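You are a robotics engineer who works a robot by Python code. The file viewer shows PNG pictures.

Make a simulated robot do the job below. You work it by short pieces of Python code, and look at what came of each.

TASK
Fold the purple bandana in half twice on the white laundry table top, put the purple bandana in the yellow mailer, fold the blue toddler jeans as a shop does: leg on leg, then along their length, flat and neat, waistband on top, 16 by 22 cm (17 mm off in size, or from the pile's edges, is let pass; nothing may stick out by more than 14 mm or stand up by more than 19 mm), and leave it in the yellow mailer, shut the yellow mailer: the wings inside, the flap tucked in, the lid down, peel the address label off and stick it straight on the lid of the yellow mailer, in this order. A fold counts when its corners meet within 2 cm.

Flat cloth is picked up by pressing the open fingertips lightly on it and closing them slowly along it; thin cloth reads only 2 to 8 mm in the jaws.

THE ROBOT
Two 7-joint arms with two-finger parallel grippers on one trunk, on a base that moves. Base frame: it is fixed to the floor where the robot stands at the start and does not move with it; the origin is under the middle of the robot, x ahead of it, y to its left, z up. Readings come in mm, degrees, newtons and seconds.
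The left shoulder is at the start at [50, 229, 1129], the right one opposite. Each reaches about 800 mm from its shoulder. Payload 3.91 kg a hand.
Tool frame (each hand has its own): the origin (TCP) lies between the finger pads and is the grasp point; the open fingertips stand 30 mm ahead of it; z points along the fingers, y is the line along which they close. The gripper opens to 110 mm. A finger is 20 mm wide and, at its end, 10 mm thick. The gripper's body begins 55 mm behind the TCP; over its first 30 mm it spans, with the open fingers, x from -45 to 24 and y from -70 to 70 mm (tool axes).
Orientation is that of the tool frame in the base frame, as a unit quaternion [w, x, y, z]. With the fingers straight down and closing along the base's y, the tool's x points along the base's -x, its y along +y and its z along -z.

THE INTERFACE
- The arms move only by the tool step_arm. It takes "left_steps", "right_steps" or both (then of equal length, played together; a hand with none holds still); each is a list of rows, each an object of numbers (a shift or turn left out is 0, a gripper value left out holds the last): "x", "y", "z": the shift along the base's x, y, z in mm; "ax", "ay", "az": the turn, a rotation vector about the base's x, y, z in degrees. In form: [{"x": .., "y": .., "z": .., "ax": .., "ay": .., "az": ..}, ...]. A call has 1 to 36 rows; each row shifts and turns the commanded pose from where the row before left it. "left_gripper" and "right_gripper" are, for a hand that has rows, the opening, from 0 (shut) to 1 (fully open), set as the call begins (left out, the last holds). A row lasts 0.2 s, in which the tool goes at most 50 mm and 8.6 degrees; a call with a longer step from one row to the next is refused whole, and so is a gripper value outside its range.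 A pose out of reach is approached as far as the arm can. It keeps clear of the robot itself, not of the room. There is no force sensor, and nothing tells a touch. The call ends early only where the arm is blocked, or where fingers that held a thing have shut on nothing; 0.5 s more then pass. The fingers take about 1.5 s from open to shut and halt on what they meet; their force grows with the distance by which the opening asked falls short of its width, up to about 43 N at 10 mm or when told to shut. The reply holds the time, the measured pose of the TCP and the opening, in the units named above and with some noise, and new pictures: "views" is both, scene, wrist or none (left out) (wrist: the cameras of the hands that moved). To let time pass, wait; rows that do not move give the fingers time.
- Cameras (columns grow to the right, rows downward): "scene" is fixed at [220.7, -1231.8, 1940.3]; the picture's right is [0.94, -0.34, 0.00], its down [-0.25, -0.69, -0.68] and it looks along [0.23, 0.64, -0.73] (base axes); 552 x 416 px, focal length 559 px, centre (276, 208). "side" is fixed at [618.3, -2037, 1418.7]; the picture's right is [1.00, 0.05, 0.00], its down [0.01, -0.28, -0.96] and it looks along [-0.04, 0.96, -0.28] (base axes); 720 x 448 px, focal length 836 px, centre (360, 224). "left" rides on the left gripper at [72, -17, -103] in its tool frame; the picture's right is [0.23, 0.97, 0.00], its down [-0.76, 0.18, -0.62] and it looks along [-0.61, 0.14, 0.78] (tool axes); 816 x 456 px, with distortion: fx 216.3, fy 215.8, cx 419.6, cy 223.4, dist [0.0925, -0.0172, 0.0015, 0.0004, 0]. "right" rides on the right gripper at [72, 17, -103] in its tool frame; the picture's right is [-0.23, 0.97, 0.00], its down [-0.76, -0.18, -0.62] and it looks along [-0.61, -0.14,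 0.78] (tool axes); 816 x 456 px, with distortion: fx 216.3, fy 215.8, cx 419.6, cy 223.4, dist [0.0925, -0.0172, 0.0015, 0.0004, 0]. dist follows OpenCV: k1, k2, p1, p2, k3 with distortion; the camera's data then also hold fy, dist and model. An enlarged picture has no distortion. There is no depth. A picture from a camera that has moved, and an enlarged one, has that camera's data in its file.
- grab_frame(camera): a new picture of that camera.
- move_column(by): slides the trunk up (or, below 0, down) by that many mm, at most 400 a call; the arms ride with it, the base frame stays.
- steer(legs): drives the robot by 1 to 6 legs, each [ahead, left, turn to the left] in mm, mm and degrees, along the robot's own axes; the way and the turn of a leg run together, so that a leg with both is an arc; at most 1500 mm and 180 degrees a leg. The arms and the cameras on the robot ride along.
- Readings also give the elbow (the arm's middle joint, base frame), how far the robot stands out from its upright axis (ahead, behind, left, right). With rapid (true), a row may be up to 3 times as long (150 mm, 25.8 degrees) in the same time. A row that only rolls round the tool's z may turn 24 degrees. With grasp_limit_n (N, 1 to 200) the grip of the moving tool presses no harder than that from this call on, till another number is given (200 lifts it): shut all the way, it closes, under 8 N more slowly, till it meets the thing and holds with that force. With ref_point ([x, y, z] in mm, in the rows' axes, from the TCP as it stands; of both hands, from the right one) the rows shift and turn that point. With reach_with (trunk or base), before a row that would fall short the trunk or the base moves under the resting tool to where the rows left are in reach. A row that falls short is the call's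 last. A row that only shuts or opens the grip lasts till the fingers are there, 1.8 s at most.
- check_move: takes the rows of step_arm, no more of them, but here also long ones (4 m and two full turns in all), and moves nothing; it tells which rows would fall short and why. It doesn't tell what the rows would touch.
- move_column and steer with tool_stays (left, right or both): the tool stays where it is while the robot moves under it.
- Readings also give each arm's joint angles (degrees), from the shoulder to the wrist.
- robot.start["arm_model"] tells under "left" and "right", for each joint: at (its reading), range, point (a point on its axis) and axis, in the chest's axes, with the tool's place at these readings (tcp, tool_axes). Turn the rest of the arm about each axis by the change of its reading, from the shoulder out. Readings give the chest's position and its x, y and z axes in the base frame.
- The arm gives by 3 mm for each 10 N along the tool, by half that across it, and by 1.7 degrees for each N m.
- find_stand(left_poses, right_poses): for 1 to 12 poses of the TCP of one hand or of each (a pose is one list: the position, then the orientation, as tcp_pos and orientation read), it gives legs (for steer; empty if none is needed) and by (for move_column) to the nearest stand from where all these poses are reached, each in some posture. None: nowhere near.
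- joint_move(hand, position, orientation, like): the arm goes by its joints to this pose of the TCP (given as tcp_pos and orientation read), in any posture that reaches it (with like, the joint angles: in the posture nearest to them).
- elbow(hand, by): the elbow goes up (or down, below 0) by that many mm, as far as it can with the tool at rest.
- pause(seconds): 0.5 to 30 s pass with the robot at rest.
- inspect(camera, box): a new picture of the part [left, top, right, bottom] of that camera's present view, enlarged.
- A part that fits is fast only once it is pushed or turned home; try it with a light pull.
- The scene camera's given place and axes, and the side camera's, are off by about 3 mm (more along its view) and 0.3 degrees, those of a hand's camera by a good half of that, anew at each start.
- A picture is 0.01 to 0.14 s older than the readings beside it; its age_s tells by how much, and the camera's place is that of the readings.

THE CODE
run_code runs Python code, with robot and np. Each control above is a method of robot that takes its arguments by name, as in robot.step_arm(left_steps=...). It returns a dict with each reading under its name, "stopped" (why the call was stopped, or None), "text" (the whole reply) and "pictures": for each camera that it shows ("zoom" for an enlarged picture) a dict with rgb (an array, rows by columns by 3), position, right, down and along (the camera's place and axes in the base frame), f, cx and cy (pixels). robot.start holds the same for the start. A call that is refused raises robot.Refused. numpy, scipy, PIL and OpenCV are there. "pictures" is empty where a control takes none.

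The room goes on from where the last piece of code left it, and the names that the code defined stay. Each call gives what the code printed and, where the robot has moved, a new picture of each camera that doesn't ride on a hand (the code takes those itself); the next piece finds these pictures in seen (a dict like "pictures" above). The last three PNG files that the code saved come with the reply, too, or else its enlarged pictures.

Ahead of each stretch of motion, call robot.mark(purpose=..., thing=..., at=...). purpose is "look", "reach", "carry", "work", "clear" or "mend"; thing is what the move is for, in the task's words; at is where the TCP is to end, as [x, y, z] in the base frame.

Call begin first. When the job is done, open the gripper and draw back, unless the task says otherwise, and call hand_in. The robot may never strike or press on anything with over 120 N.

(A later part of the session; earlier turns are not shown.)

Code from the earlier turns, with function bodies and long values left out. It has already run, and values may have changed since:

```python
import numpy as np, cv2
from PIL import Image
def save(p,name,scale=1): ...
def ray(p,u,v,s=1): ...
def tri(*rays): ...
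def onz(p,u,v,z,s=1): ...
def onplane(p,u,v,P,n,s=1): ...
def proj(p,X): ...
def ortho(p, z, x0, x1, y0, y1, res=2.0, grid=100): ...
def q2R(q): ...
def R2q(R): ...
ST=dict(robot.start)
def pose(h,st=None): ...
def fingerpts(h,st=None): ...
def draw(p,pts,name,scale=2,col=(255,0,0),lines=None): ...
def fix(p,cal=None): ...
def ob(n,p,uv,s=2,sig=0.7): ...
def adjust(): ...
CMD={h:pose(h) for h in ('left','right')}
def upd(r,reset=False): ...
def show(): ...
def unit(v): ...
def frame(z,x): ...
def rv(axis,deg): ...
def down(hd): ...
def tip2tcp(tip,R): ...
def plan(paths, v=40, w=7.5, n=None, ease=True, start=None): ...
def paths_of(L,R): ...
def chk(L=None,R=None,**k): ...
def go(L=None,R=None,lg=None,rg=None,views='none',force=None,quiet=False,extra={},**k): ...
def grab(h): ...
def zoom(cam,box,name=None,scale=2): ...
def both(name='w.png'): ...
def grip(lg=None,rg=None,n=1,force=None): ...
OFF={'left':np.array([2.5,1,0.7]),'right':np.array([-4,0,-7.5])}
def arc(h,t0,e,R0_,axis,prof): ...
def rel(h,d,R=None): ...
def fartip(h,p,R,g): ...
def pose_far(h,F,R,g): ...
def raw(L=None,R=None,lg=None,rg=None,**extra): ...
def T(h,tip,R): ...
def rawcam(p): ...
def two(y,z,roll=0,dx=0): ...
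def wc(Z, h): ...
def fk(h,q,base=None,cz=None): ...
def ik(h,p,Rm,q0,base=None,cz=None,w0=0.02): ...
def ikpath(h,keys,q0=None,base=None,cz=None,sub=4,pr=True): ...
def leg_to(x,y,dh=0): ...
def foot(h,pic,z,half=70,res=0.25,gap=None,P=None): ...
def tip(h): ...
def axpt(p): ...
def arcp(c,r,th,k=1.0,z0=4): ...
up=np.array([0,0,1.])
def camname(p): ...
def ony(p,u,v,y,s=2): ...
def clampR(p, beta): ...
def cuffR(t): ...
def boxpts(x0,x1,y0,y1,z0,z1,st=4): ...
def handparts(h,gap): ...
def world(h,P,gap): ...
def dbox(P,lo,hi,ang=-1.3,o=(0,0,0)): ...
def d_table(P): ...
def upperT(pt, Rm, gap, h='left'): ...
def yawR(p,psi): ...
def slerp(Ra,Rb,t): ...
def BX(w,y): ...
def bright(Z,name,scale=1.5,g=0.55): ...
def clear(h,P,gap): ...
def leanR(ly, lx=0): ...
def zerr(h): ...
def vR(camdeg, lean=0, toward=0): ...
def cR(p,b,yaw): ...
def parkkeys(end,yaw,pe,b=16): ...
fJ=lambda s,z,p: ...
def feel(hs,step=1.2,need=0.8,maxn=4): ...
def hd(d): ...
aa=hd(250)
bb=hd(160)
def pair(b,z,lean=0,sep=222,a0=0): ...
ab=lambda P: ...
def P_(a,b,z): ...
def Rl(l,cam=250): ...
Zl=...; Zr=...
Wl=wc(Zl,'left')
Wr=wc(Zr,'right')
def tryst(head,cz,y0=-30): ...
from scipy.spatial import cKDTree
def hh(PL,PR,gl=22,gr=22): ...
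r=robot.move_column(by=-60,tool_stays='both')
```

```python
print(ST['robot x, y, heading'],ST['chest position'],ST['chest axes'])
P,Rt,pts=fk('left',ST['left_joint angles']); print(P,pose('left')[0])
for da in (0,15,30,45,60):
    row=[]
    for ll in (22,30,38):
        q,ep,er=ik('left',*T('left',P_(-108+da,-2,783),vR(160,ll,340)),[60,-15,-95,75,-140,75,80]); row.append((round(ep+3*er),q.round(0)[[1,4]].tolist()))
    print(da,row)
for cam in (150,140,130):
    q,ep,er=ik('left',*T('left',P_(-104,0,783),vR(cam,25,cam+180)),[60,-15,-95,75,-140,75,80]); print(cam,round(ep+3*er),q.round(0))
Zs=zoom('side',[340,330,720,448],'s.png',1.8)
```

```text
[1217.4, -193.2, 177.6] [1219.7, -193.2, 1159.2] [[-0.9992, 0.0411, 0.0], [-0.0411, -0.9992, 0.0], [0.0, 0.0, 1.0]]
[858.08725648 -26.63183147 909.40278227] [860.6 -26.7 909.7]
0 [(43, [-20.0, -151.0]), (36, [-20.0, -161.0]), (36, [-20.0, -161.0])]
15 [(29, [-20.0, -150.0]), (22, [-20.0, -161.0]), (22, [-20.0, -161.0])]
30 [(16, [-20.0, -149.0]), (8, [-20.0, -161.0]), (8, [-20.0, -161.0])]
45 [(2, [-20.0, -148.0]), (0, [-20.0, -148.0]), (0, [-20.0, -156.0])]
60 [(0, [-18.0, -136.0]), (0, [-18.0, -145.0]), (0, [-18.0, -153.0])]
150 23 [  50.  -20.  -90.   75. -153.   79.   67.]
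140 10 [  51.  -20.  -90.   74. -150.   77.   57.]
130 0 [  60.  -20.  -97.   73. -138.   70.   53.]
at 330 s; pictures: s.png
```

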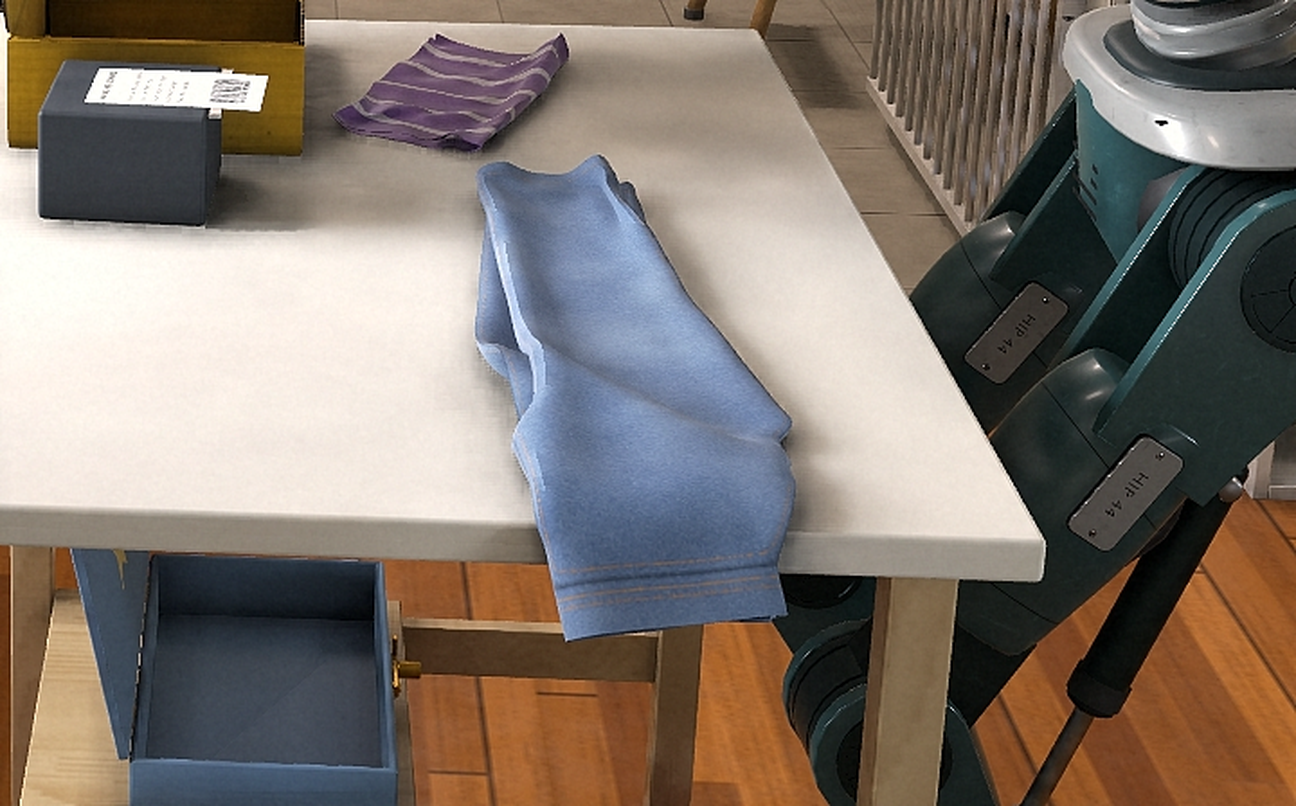

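```python
RR=vR(160,8,160)
for cam,ll in [(150,24),(142,24),(135,24),(130,26),(125,26)]:
    Rq=vR(cam,ll,cam+180)
    KL=[T('left',P_(-70,-5,850),slerp(CMD['left'][1],Rq,0.7)),T('left',P_(-115,-1,805),Rq),T('left',P_(-116,-1,782),Rq)]
    KR=[T('right',P_(-117,83,835),vR(165,5,160)),T('right',P_(-119.5,84,800),RR),T('right',P_(-119.5,84,779),RR)]
    print(cam,ll,hh(KL[-1],KR[-1])); r=chk(L=KL,R=KR)
```

```text
150 24 (19, 'cam', 'wrist')
9 rows: left hand would fall short: row 7, 8, 9 (row 7: joint 2 at its end (1 is at the shoulder); short by 23.0 mm and 5.0 degrees; no clear posture reaches the last pose from here; it does with the base -71.0 mm ahead and -71.0 to the left; it does with the tool turned by [14.0, 4.0, -4.0] degrees about the base axes; with reach_with the robot looks for a place from which the rows are in reach)
142 24 (15, 'cam', 'wrist')
10 rows: left hand would fall short: row 8, 9, 10 (row 8: the arm would meet the robot's body; short by 11.0 mm and 3.0 degrees; no clear posture reaches the last pose from here; it does with the base -71.0 mm ahead and -71.0 to the left; it does with the tool turned by [14.0, 2.0, -4.0] degrees about the base axes; with reach_with the robot looks for a place from which the rows are in reach)
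135 24 (12, 'cam', 'wrist')
11 rows: left hand would fall short: row 10, 11 (row 10: the arm would meet the robot's body; short by 14.0 mm and 3.0 degrees; no clear posture reaches the last pose from here; it does with the base -71.0 mm ahead and -71.0 to the left; it does with the tool turned by [11.0, 11.0, 0.0] degrees about the base axes; with reach_with the robot looks for a place from which the rows are in reach)
130 26 (16, 'cam', 'wrist')
12 rows: every row is in reach
125 26 (14, 'cam', 'wrist')
13 rows: every row is in reach
at 330 s; pictures: scene, side
```

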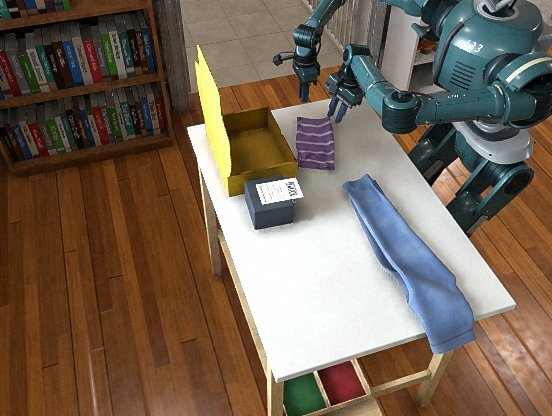

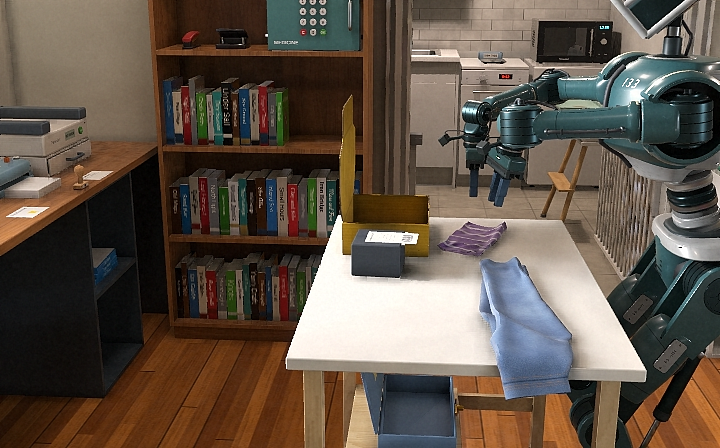

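```python
def tilt(Rm,deg,toward): # lean the hand's body further toward a heading
    return rv(np.cross(up,hd(toward)),deg)@Rm
RLq=tilt(vR(127,26,307),0.7,37); RRq=tilt(vR(160,8,160),1,70)
pl=np.array([894.5,93,0.]); 
KL=[T('left',P_(-70,-8,850),slerp(CMD['left'][1],RLq,0.7)),T('left',pl+up*812-aa*(-2),RLq),T('left',pl+up*797,RLq)]
KR=[T('right',P_(-117,83,838),vR(165,5,160)),T('right',P_(-119.5,84,808),RRq),T('right',P_(-119.5,84,796),RRq)]
print(hh(KL[-1],KR[-1]))
r=chk(L=KL+[T('left',pl+up*780,RLq)],R=KR+[T('right',P_(-119.5,84,777),RRq)])
if 'every row' in r['text']:
    robot.mark(purpose='reach',thing='purple bandana',at=list(KR[-1][0]))
    go(L=KL,R=KR,lg=25,rg=26,v=30)
    Zl=zoom('left',[320,110,540,280]); Zr=zoom('right',[320,110,540,280])
    im=np.hstack([Zl['rgb'],Zr['rgb']]); Image.fromarray((255*(im/255.)**0.7).astype(np.uint8)).save('w.png')
```

```text
(23, 'cam', 'wrist')
13 rows: every row is in reach
left [906.7  85.1 822.3] err [ 0.5  0.9 -1. ] [-0.1  0.1 -0.1] gap 25.5 elb [907.0, -268.2, 1064.0] q [70.8, -23.6, -106.5, 73.8, -128.0, 62.8, 58.7]
right [805.5 129.6 832.8] err [-0.2 -0.  -0.5] [ 0.3 -0.1  0.1] gap 25.5 elb [1021.9, 300.1, 1103.9] q [71.5, 59.0, -90.9, 97.0, -94.5, 78.6, 55.5]
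t 332.6 base [1217.4, -193.2, 177.6] chest [1219.6, -193.1, 1160.3] out [530.0, 300.0, 300.0, 550.0] stopped None
at 333 s; pictures: scene, side, w.png
```

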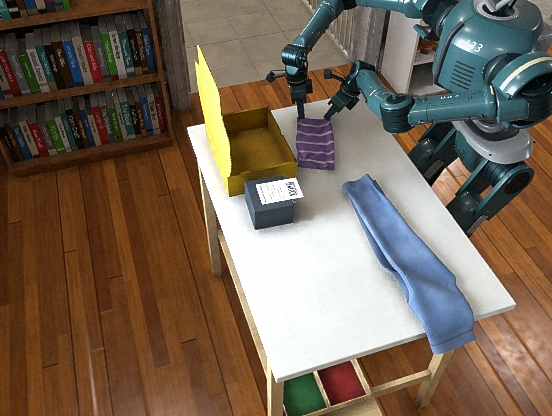

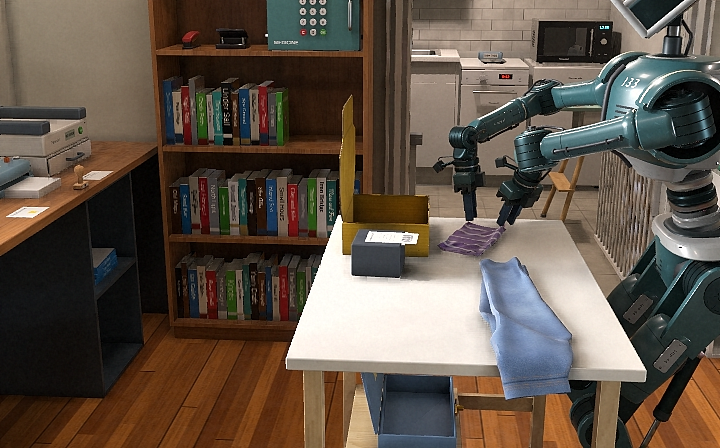

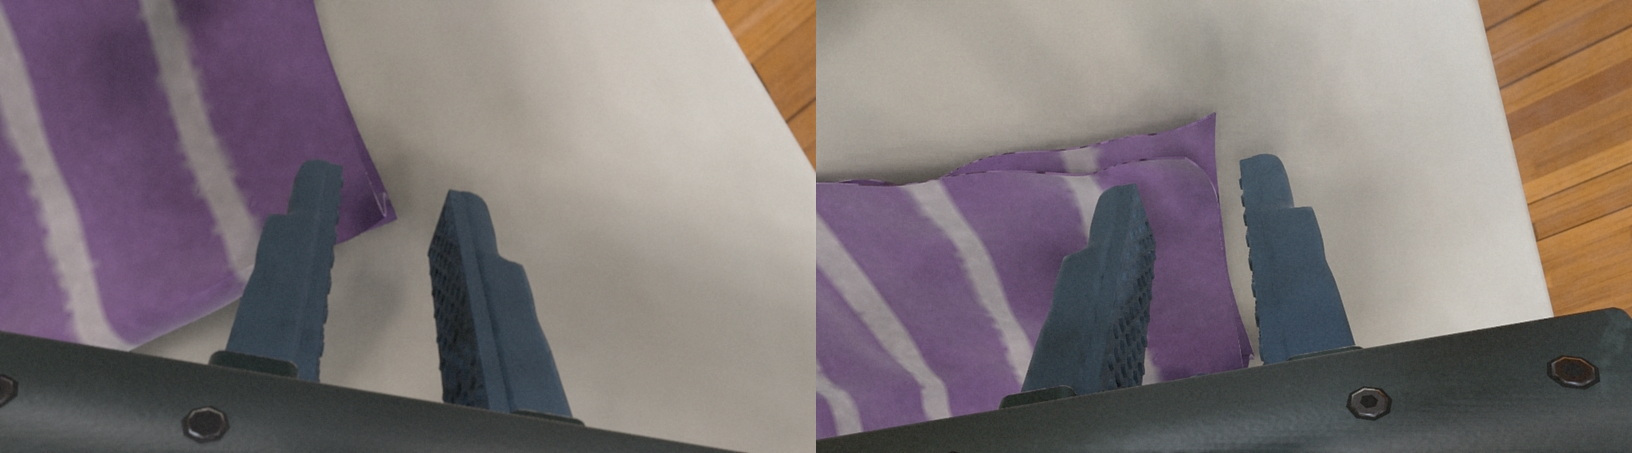

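```python
def footp(h,P,gap,Z,img):
    p,Rm=P; t=p+30*Rm[:,2]+OFF[h]; W=wc(Z,h)
    for s in (1,-1):
        q=[t+Rm[:,0]*x+Rm[:,1]*s*y for x,y in ((-10,gap/2),(10,gap/2),(10,gap/2+10),(-10,gap/2+10))]
        q=np.array(q); q[:,2]=779.5
        cv2.polylines(img,[np.round(proj(W,q)).astype(np.int32)],True,(255,255,0),1)
Zl=zoom('left',[360,140,490,250]); Zr=zoom('right',[370,130,500,240])
il=np.ascontiguousarray((255*(Zl['rgb']/255.)**0.7).astype(np.uint8)); ir=np.ascontiguousarray((255*(Zr['rgb']/255.)**0.7).astype(np.uint8))
footp('left',pose('left'),25.5,Zl,il); footp('right',pose('right'),25.5,Zr,ir)
Image.fromarray(np.hstack([il,ir])).save('w.png')
Zc2=zoom('scene',[290,105,340,135]); bright(Zc2,'c.png',1.8,0.7)
```

```text
at 333 s; pictures: w.png, c.png
```

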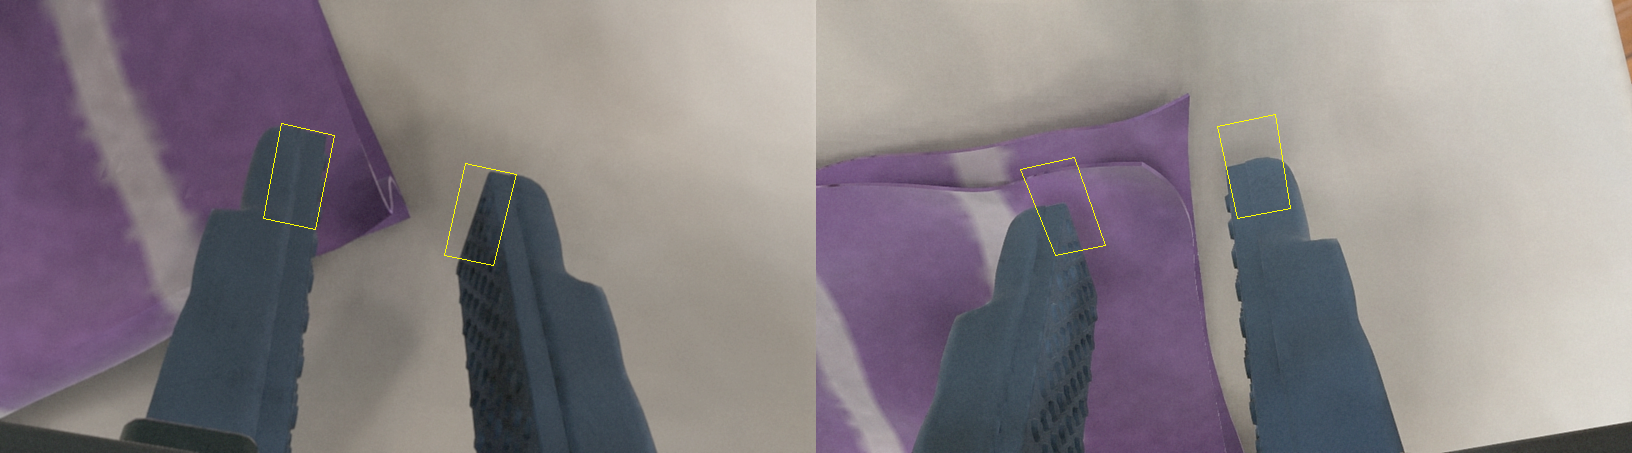

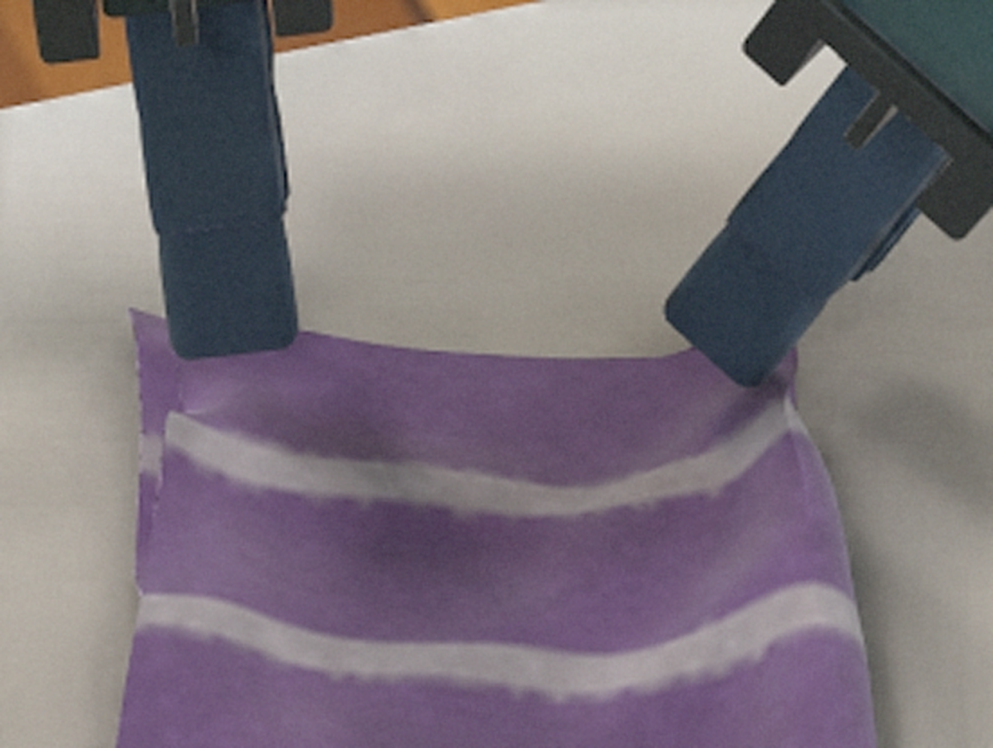

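```python
robot.mark(purpose='reach',thing='purple bandana',at=list(T('right',P_(-119.5,85,777),RRq)[0]))
pl2=pl+hd(127)*1
KL=[T('left',pl2+up*791,RLq),T('left',pl2+up*786,RLq),T('left',pl2+up*782.5,RLq)]
KR=[T('right',P_(-119.5,76,782),RRq),T('right',P_(-119.5,85,780.5),RRq),T('right',P_(-119.5,85,777),RRq)]
go(L=KL,R=KR,v=7,quiet=True)
ZB={'left':0.0,'right':0.0}
feel(['left','right'],step=1.5,need=0.9)
show()
Zl=zoom('left',[340,130,510,270]); Zr=zoom('right',[340,120,510,260])
im=np.hstack([Zl['rgb'],Zr['rgb']]); Image.fromarray((255*(im/255.)**0.7).astype(np.uint8)).save('w.png')
```

```text
{'left': np.float64(2.5), 'right': np.float64(1.8)}
left [906.2  85.4 811.3] err [0.6 0.4 2.5] [-0.   0.3 -0.1] gap 25.5 elb [910.9, -267.9, 1053.9] q [68.5, -23.6, -106.7, 72.2, -129.8, 62.2, 57.9]
right [805.  129.8 816.1] err [ 0.2 -0.2  1.8] [ 0.3 -0.1 -0. ] gap 25.5 elb [1020.0, 296.9, 1097.2] q [69.7, 58.1, -91.3, 95.2, -95.5, 76.6, 54.9]
t 334.0 base [1217.4, -193.2, 177.6] chest [1220.2, -193.7, 1160.8] out [530.0, 300.0, 300.0, 540.0] stopped None
at 334 s; pictures: scene, side, w.png
```

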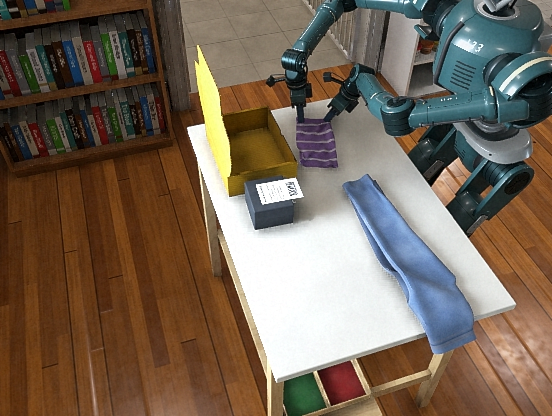

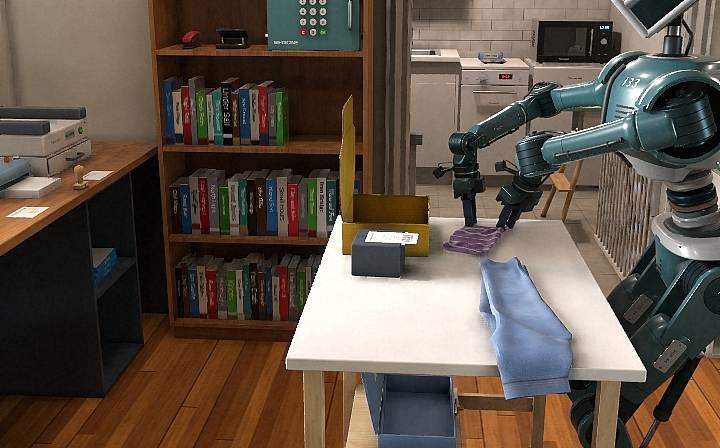

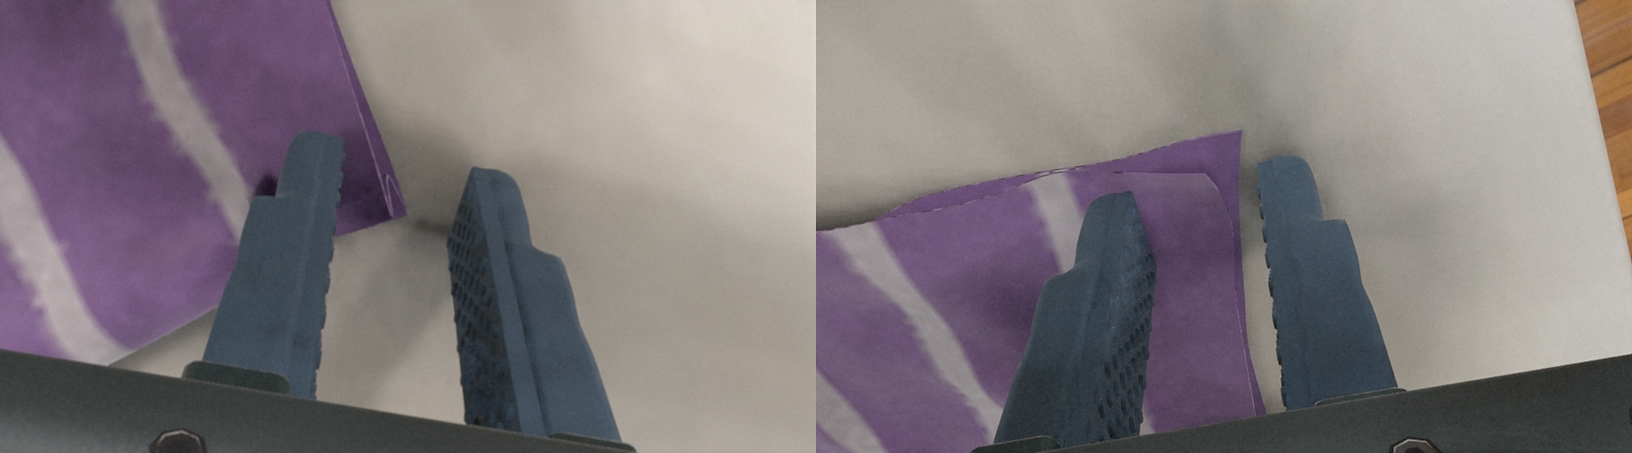

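```python
robot.mark(purpose='work',thing='purple bandana',at=list(T('right',P_(-95,85,815),RRq)[0]))
raw(L=[rel('left',-hd(37)*12+up*1)]*3,R=[rel('right',aa*12+up*0.5)]*3,lg=0,rg=0)
tl=tip('left'); tr=tip('right'); print(ab(tl),ab(tr))
go(L=[T('left',tl+aa*3+up*14,RLq),T('left',tl+aa*14+up*42,vR(135,25,315))],R=[T('right',tr+aa*3+up*16,RRq),T('right',tr+aa*14+up*46,vR(160,8,160))],v=14)
Zl=zoom('left',[240,40,560,280]); Zr=zoom('right',[200,40,520,280])
im=np.hstack([Zl['rgb'],Zr['rgb']]); Image.fromarray((255*(im/255.)**0.7).astype(np.uint8)).save('w.png')
Zc2=zoom('scene',[280,95,360,180]); bright(Zc2,'c.png',1.8,0.8)
```

```text
left [895.1  77.7 811.6] err [-0.9 -0.1  1.8] [0.1 0.4 0. ] gap 1.7 elb [906.1, -276.1, 1054.8] q [69.1, -21.9, -106.3, 73.0, -129.5, 61.7, 57.0]
right [801.4 117.5 816.5] err [ 0.8 -1.2  1.7] [ 0.2 -0.1  0.2] gap 1.4 elb [1013.1, 292.0, 1095.0] q [69.8, 56.4, -91.2, 95.1, -95.6, 76.9, 56.2]
t 334.9 base [1217.3, -193.2, 177.6] chest [1220.1, -193.7, 1160.6] out [540.0, 300.0, 300.0, 540.0] stopped None
(-108.1, -0.3, 785.4) (-106.7, 83.9, 779.2)
left [891.5  66.4 853.5] err [ 0.6  0.5 -0.4] [-0.1  0.1 -0.3] gap 1.7 elb [895.8, -282.0, 1074.1] q [73.0, -20.5, -101.5, 78.4, -127.3, 69.8, 64.3]
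right [797.  103.  862.6] err [ 0.5 -1.   0.1] [ 0.2 -0.2  0.2] gap 1.4 elb [1006.2, 290.8, 1109.0] q [74.3, 55.9, -89.0, 98.5, -93.6, 83.7, 60.0]
t 336.5 base [1217.4, -193.2, 177.6] chest [1219.7, -193.2, 1160.3] out [540.0, 300.0, 300.0, 540.0] stopped None
at 337 s; pictures: scene, side, w.png, c.png
```

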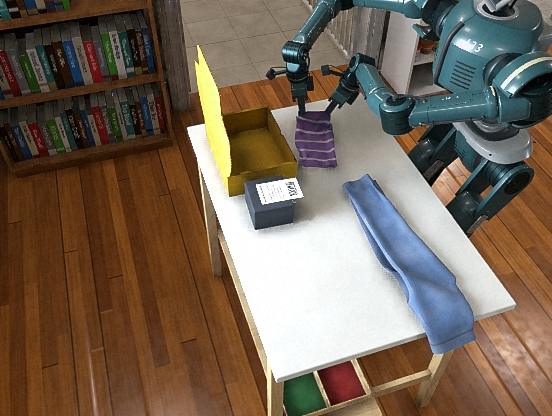

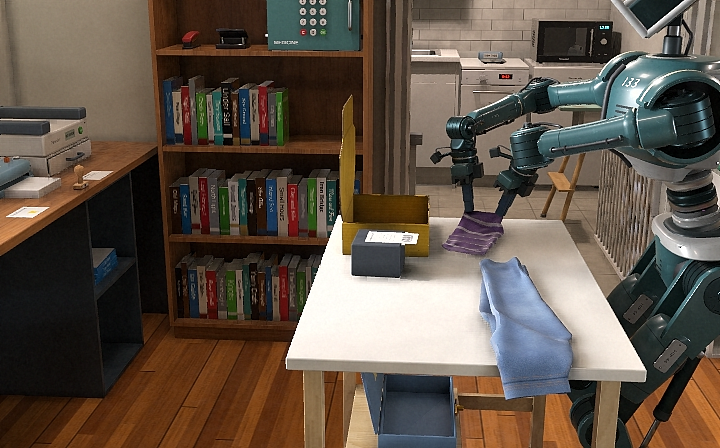

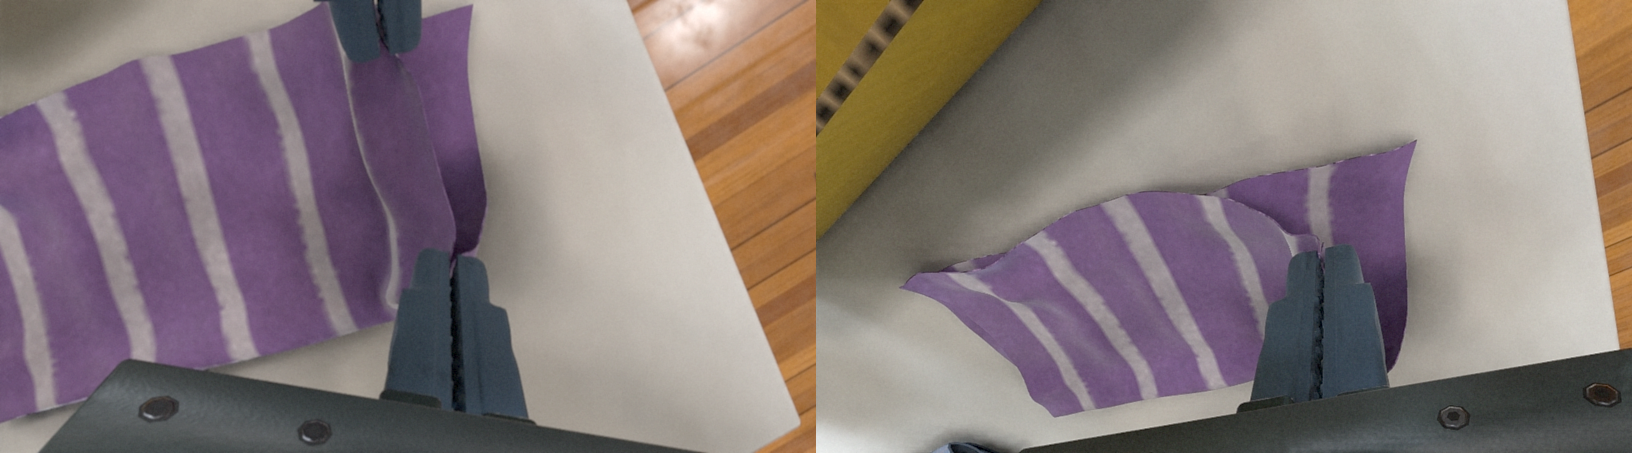

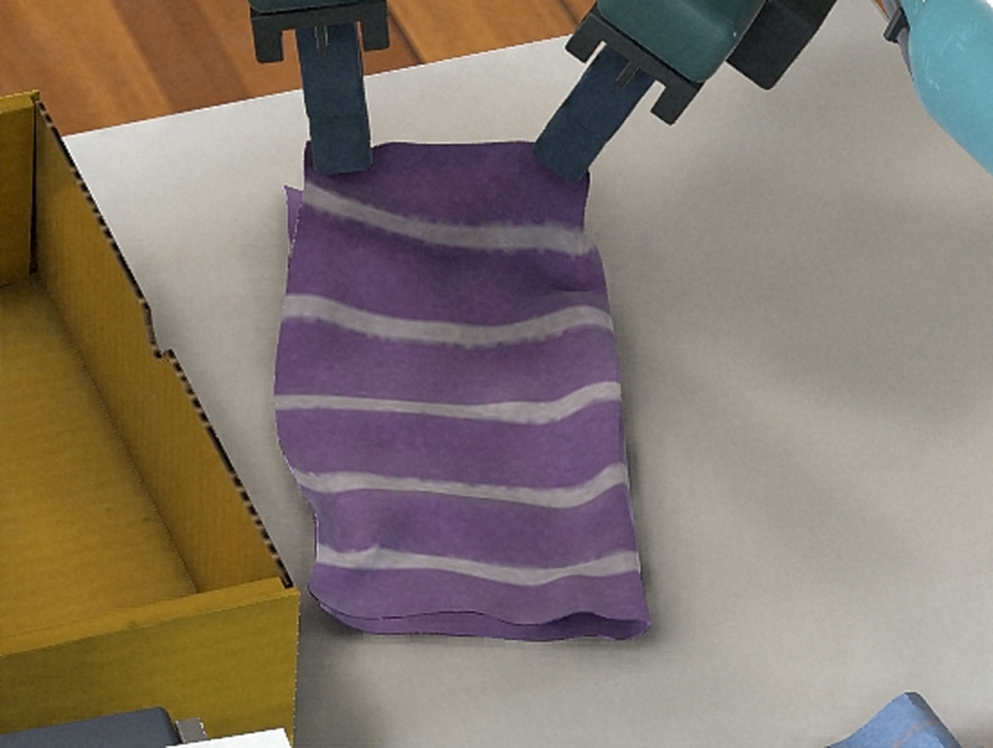

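```python
Wr=wc(Zr,'right')
for nm,(u_,v_,z_) in {'Q1':(1416-816,141,783),'edge20':(1404-816,200,779),'edge40':(1407-816,260,779),'long':(1325-816,165,779)}.items():
    P=onz(Wr,u_,v_,z_); print('R',nm,P,ab(P))
RR3=tilt(vR(160,5,160),3.2,70)
print(hh(T('left',P_(-106,-1,790),RLq),T('right',P_(-118,89,778),RR3)))
```

```text
R Q1 [793.4 145.9 783. ] (-133.2, 104.5, 783.0)
R edge20 [814.9 131.3 779. ] (-126.8, 79.3, 779.0)
R edge40 [843.9 119.  779. ] (-125.2, 47.8, 779.0)
R long [783.4 111.5 779. ] (-97.5, 102.1, 779.0)
(14, 'cam', 'wrist')
at 337 s; pictures: none, as the robot has not moved
```

```python
robot.mark(purpose='mend',thing='purple bandana',at=list(T('right',P_(-126,90,778),RR3)[0]))
RR3=tilt(vR(160,6,160),3.2,70)
go(L=[T('left',P_(-104,1,803),vR(130,26,310)),T('left',P_(-108,1,792),RLq)],R=[T('right',P_(-110,89,797),RR3),T('right',P_(-114,90,778),RR3)],v=12,quiet=True); print(zerr('right'))
raw(R=[rel('right',-aa*12.5-up*0.7)]*3,rg=26)
feel(['right'],step=1.0,need=1.3)
Zr=zoom('right',[340,120,510,260]); bright(Zr,'r.png',1.3,0.7)
```

```text
0.8108639637837314
left [894.2  78.  817.5] err [ 0.5 -0.  -0.8] [ 0.1 -0.1  0.1] gap 1.7 elb [905.2, -276.8, 1057.1] q [69.6, -21.7, -105.4, 73.4, -128.8, 62.3, 56.6]
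right [803.3 138.3 816.5] err [-0.5 -0.7  1.8] [0.2 0.3 0.2] gap 26.2 elb [1032.0, 304.2, 1097.0] q [68.1, 60.6, -89.5, 96.5, -96.4, 73.8, 53.2]
t 339.0 base [1217.4, -193.2, 177.6] chest [1220.0, -193.5, 1160.4] out [530.0, 300.0, 300.0, 550.0] stopped None
{'right': np.float64(1.8)}
at 339 s; pictures: scene, side, r.png
```

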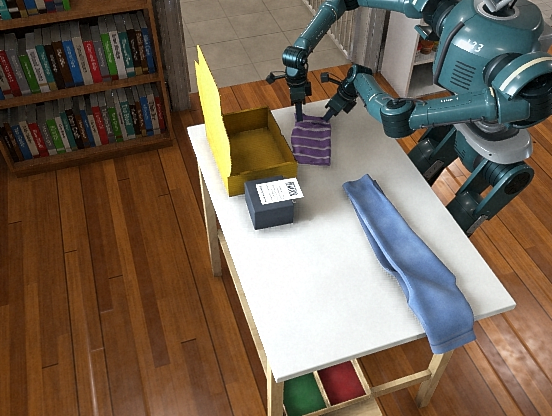

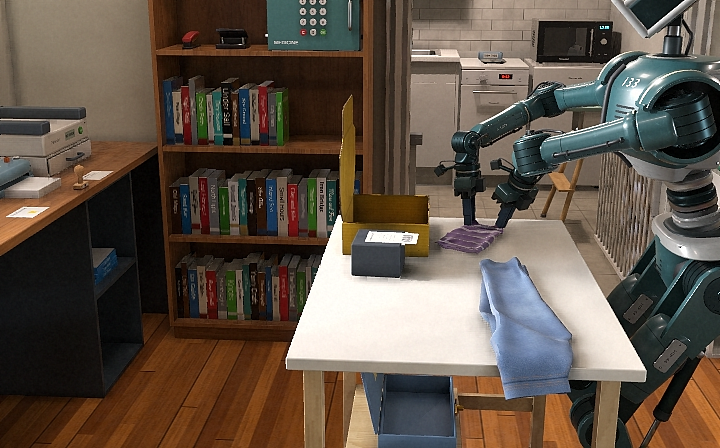

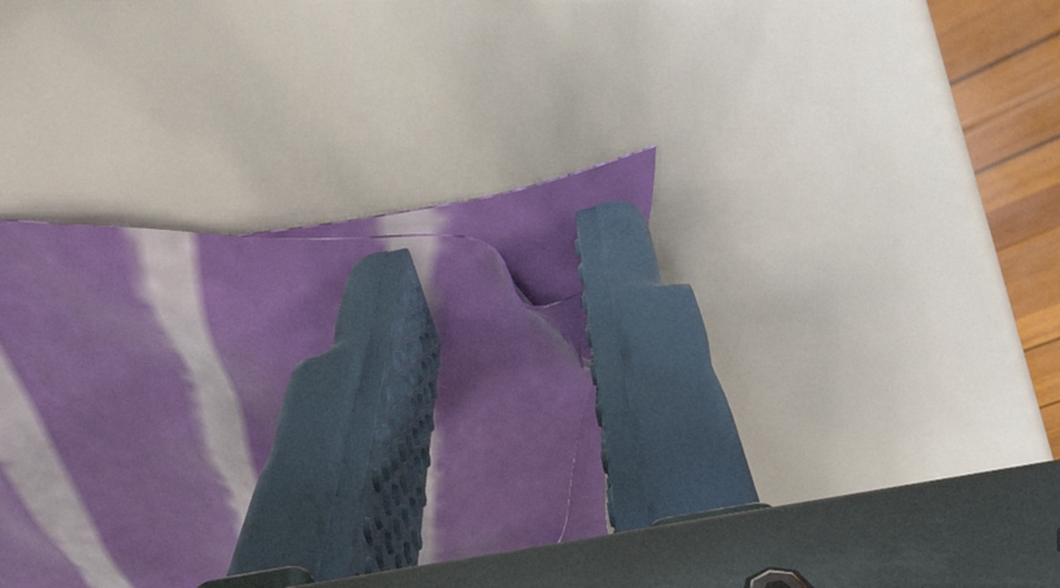

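```python
t_=tip('right'); print(ab(t_))
RR4=tilt(vR(160,6,160),2.8,70)
tg=t_-aa*18.5+bb*4
robot.mark(purpose='mend',thing='purple bandana',at=list(T('right',tg,RR4)[0]))
go(R=[T('right',t_+up*2.0,RR3),T('right',tg+up*2.0,RR4),T('right',tg-up*2.0,RR4)],v=6,quiet=True)
feel(['right'],step=1.0,need=1.2)
Zr=zoom('right',[340,120,510,260]); bright(Zr,'r.png',1.3,0.7)
Zc2=zoom('scene',[270,95,360,180]); bright(Zc2,'c.png',1.6,0.8)
```

```text
(-125.7, 90.4, 779.1)
{'right': np.float64(1.0)}
{'right': np.float64(1.9)}
at 341 s; pictures: scene, side, r.png, c.png
```

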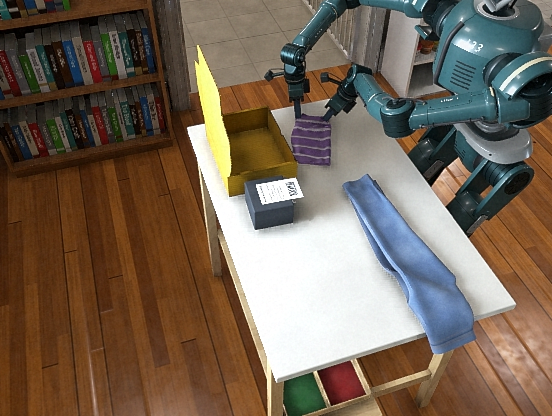

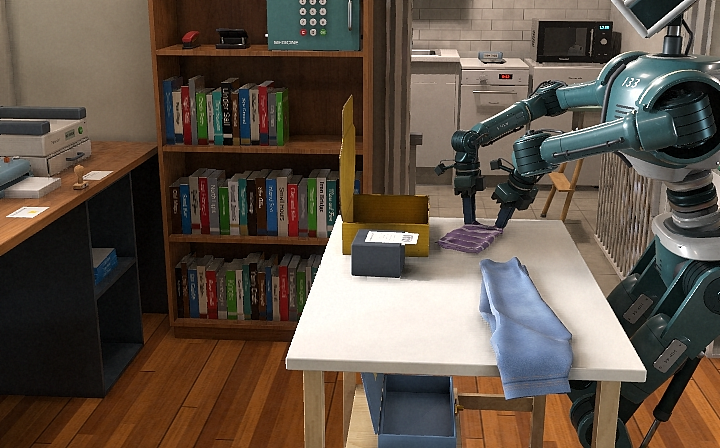

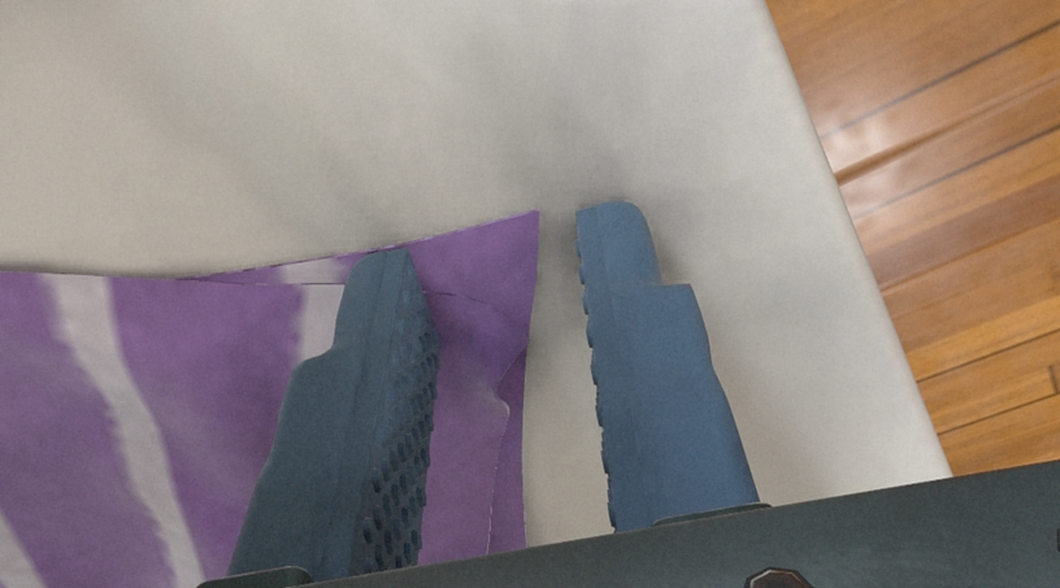

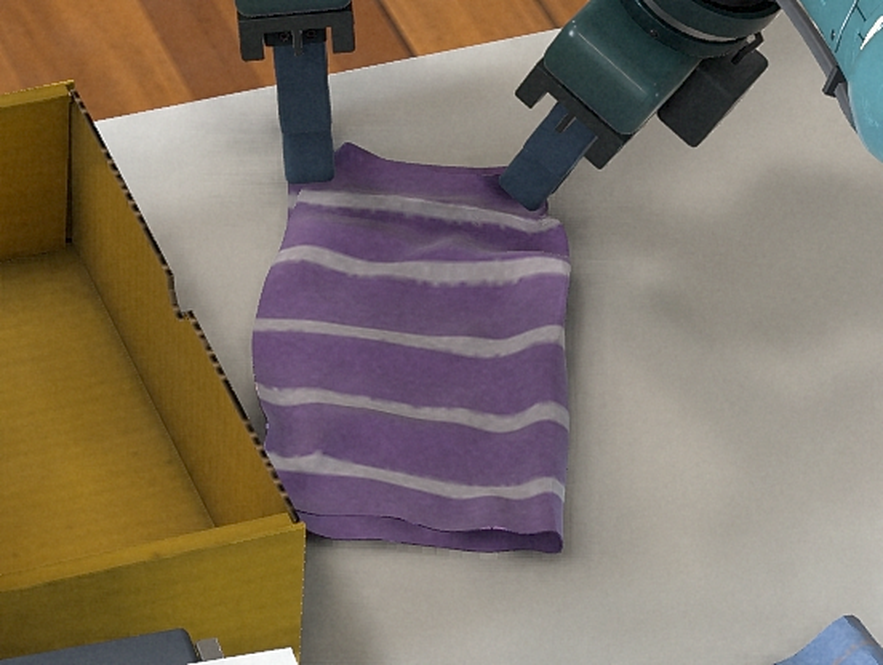

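```python
Zr=zoom('right',[390,160,470,230]); bright(Zr,'r.png',1.3,0.6)
Zl=zoom('left',[330,20,480,130]); bright(Zl,'l.png',1.3,0.6)
```

```text
at 341 s; pictures: r.png, l.png
```

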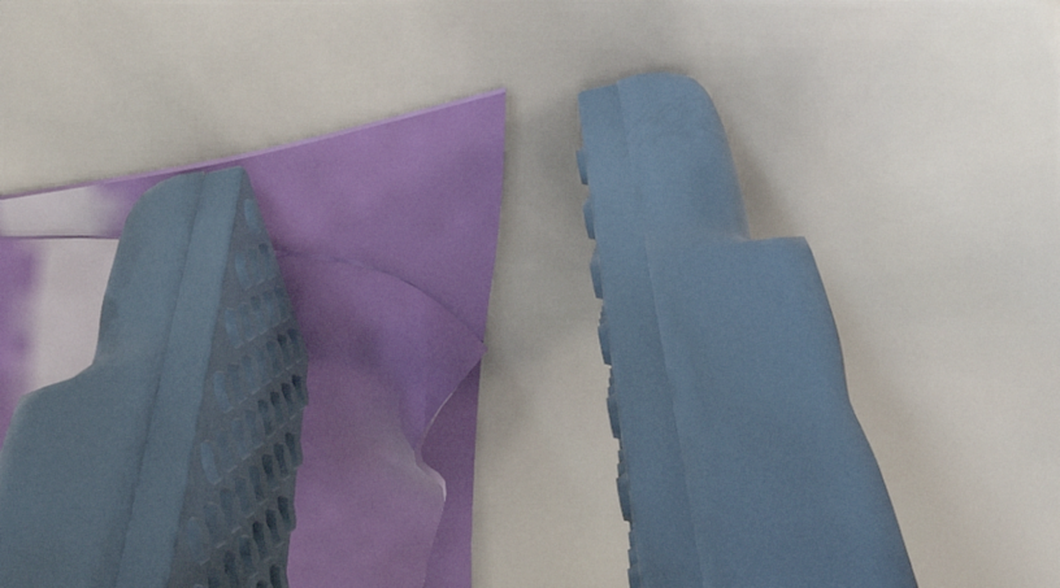

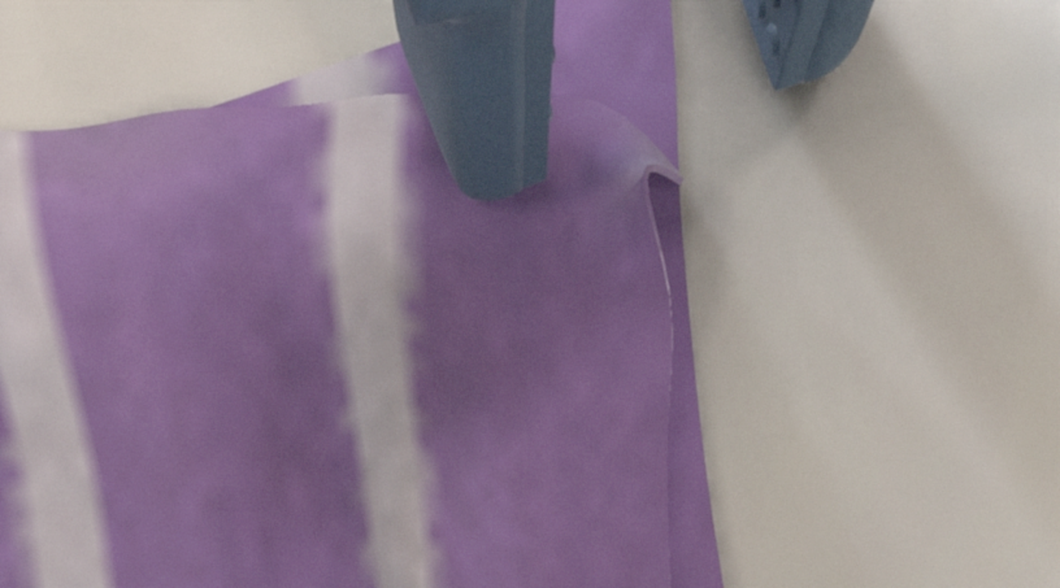

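```python
Wr=wc(Zr,'right'); Wl=wc(Zl,'left')
t=tri(ray(Wr,486,347,1.3),ray(Wl,680,183,1.3)); print('P1',t,ab(t[0]))
t=tri(ray(Wr,443,485,1.3),ray(Wl,648,172,1.3)); print('ridge',t,ab(t[0]))
t=tri(ray(Wr,40,237,1.3),ray(Wl,328,99,1.3)); print('stripe top edge',t,ab(t[0]))
for nm,(u_,v_,z_) in {'Q1':(505,90,782),'top edge':(280,250,779.5),'low edge':(250,158,779)}.items():
    P=onz(Wr,u_,v_,z_,1.3); print(nm,P,ab(P))
print(ab(tip('right')),ab(tip('left')))
```

```text
P1 (array([820.1, 149.5, 774.6]), [0.6, 0.6]) (-145.7, 80.6, 774.6)
ridge (array([821. , 143.2, 787.9]), [0.6, 0.6]) (-140.1, 77.6, 787.9)
stripe top edge (array([788.5, 123.3, 775.3]), [0.6, 0.6]) (-110.3, 101.3, 775.3)
Q1 [794.5 166.6 782. ] (-153.0, 110.5, 782.0)
top edge [798.6 142.3 779.5] (-131.6, 98.3, 779.5)
low edge [790.4 145.4 779. ] (-131.7, 107.1, 779.0)
(-144.0, 94.6, 778.0) (-108.1, 1.1, 791.4)
at 341 s; pictures: none, as the robot has not moved
```

```python
t_=tip('right')
robot.mark(purpose='mend',thing='purple bandana',at=list(T('right',t_+up*22+aa*10,RR4)[0]))
go(R=[T('right',t_+up*12,RR4),T('right',t_+up*22+aa*6,RR4)],v=12,quiet=True)
Zr=zoom('right',[370,120,490,230]); bright(Zr,'r.png',1.3,0.6)
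Zl=zoom('left',[330,20,480,130]); bright(Zl,'l.png',1.3,0.6)
Zc2=zoom('scene',[288,105,323,135]); bright(Zc2,'c.png',1.6,0.7)
```

```text
at 342 s; pictures: scene, side, r.png, l.png, c.png
```

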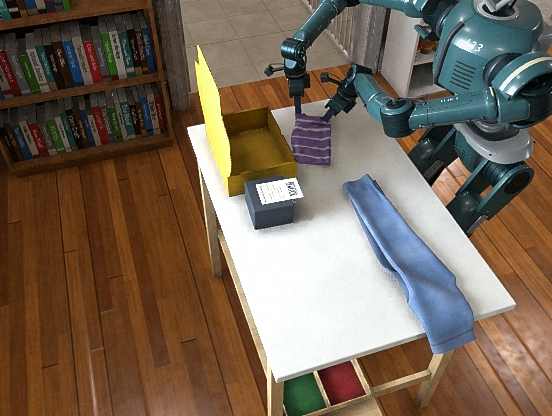

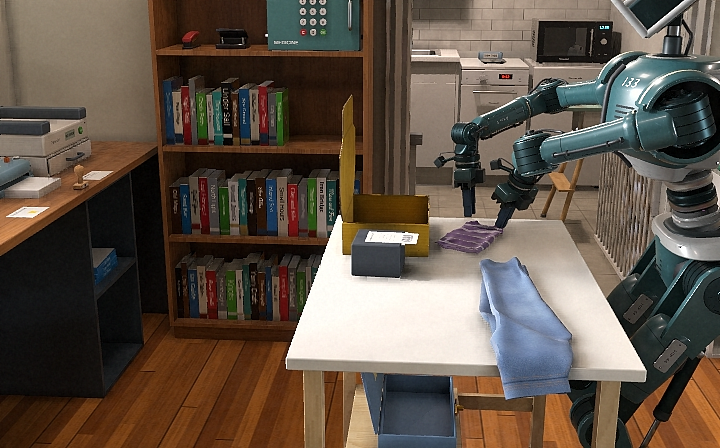

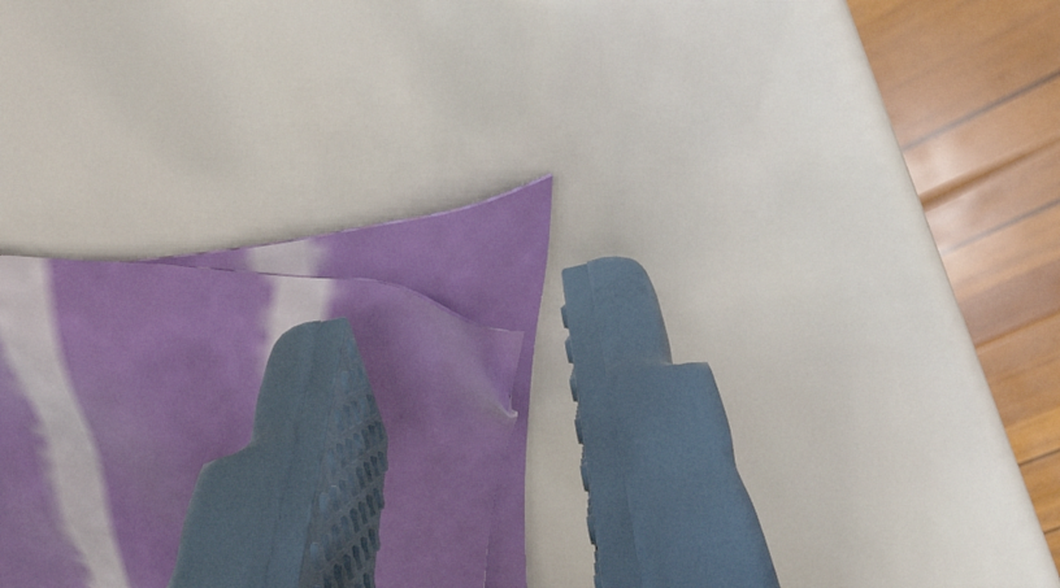

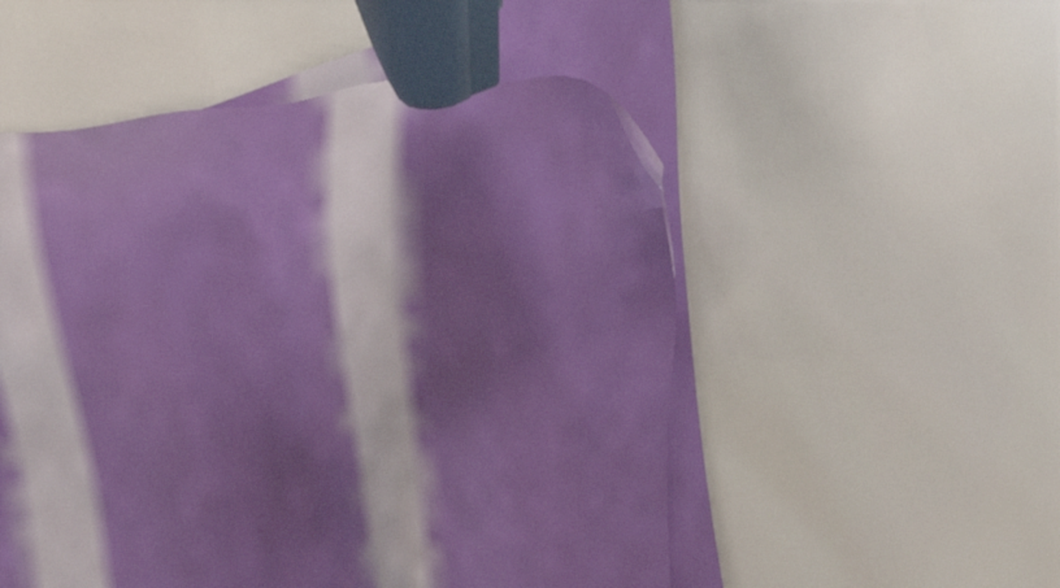

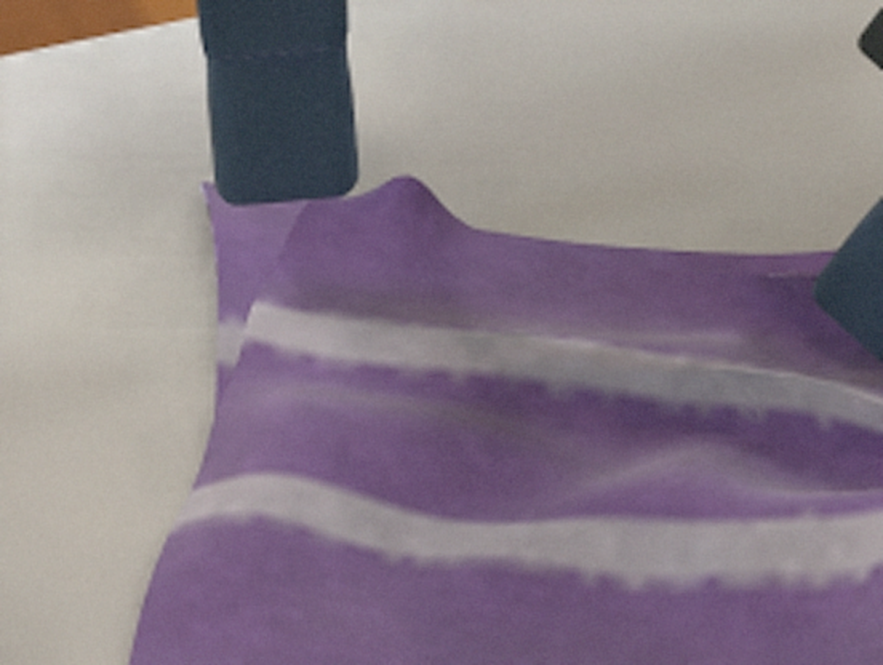

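```python
Wr=wc(Zr,'right'); Wl=wc(Zl,'left')
t=tri(ray(Wr,525,332,1.3),ray(Wl,662,168,1.3)); print('P1',t,ab(t[0]))
for z_ in (779,783): print(ab(onz(Wr,525,332,z_,1.3)),ab(onz(Wr,553,175,z_,1.3)),ab(onz(Wr,380,280,z_,1.3)))
RF=tilt(vR(160,1.5,340),1.5,250)
k=T('right',P_(-156,94,779),RF); print(hh(pose('left'),k,2,26))
if hh(pose('left'),k,2,26)[0]>5:
    robot.mark(purpose='mend',thing='purple bandana',at=list(T('right',P_(-158,106,779),RF)[0]))
    go(R=[T('right',P_(-155,94,797),RF),T('right',P_(-156,94,778),RF)],v=9,quiet=True); print(zerr('right'))
    Z0=zoom('right',[340,120,510,260])
    if zerr('right')<0.6: go(R=[rel('right',(0,0,-1))],quiet=True)
    go(R=[rel('right',bb*11-aa*2)],v=4)
    Zr=zoom('right',[340,120,510,260])
    im=np.hstack([Z0['rgb'],Zr['rgb']]); Image.fromarray((255*(im/255.)**0.65).astype(np.uint8)).save('w.png')
    Zl=zoom('left',[320,0,520,200]); bright(Zl,'l.png',1.3,0.6)
```

```text
P1 (array([817.8, 148.4, 776.1]), [0.6, 0.6]) (-143.9, 82.4, 776.1)
(-143.7, 84.6, 779.0) (-152.2, 108.0, 779.0) (-125.4, 97.6, 779.0)
(-144.2, 87.3, 783.0) (-152.4, 109.9, 783.0) (-126.3, 99.9, 783.0)
(6, 'cam', 'wrist')
0.4205569786813612
left [893.5  78.4 817.9] err [-0.2  0.4 -0.4] [0.1 0.1 0.1] gap 1.7 elb [904.1, -277.1, 1057.0] q [69.7, -21.7, -105.4, 73.5, -128.8, 62.4, 56.7]
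right [804.  168.9 815.9] err [ 0.7 -1.2  1.3] [-0.1  0.1  0.2] gap 26.5 elb [1046.9, 314.1, 1106.1] q [69.6, 64.1, -92.4, 100.2, -105.0, 71.7, 56.5]
t 345.2 base [1217.4, -193.2, 177.6] chest [1220.1, -193.1, 1159.7] out [520.0, 300.0, 300.0, 560.0] stopped None
at 345 s; pictures: scene, side, w.png, l.png
```

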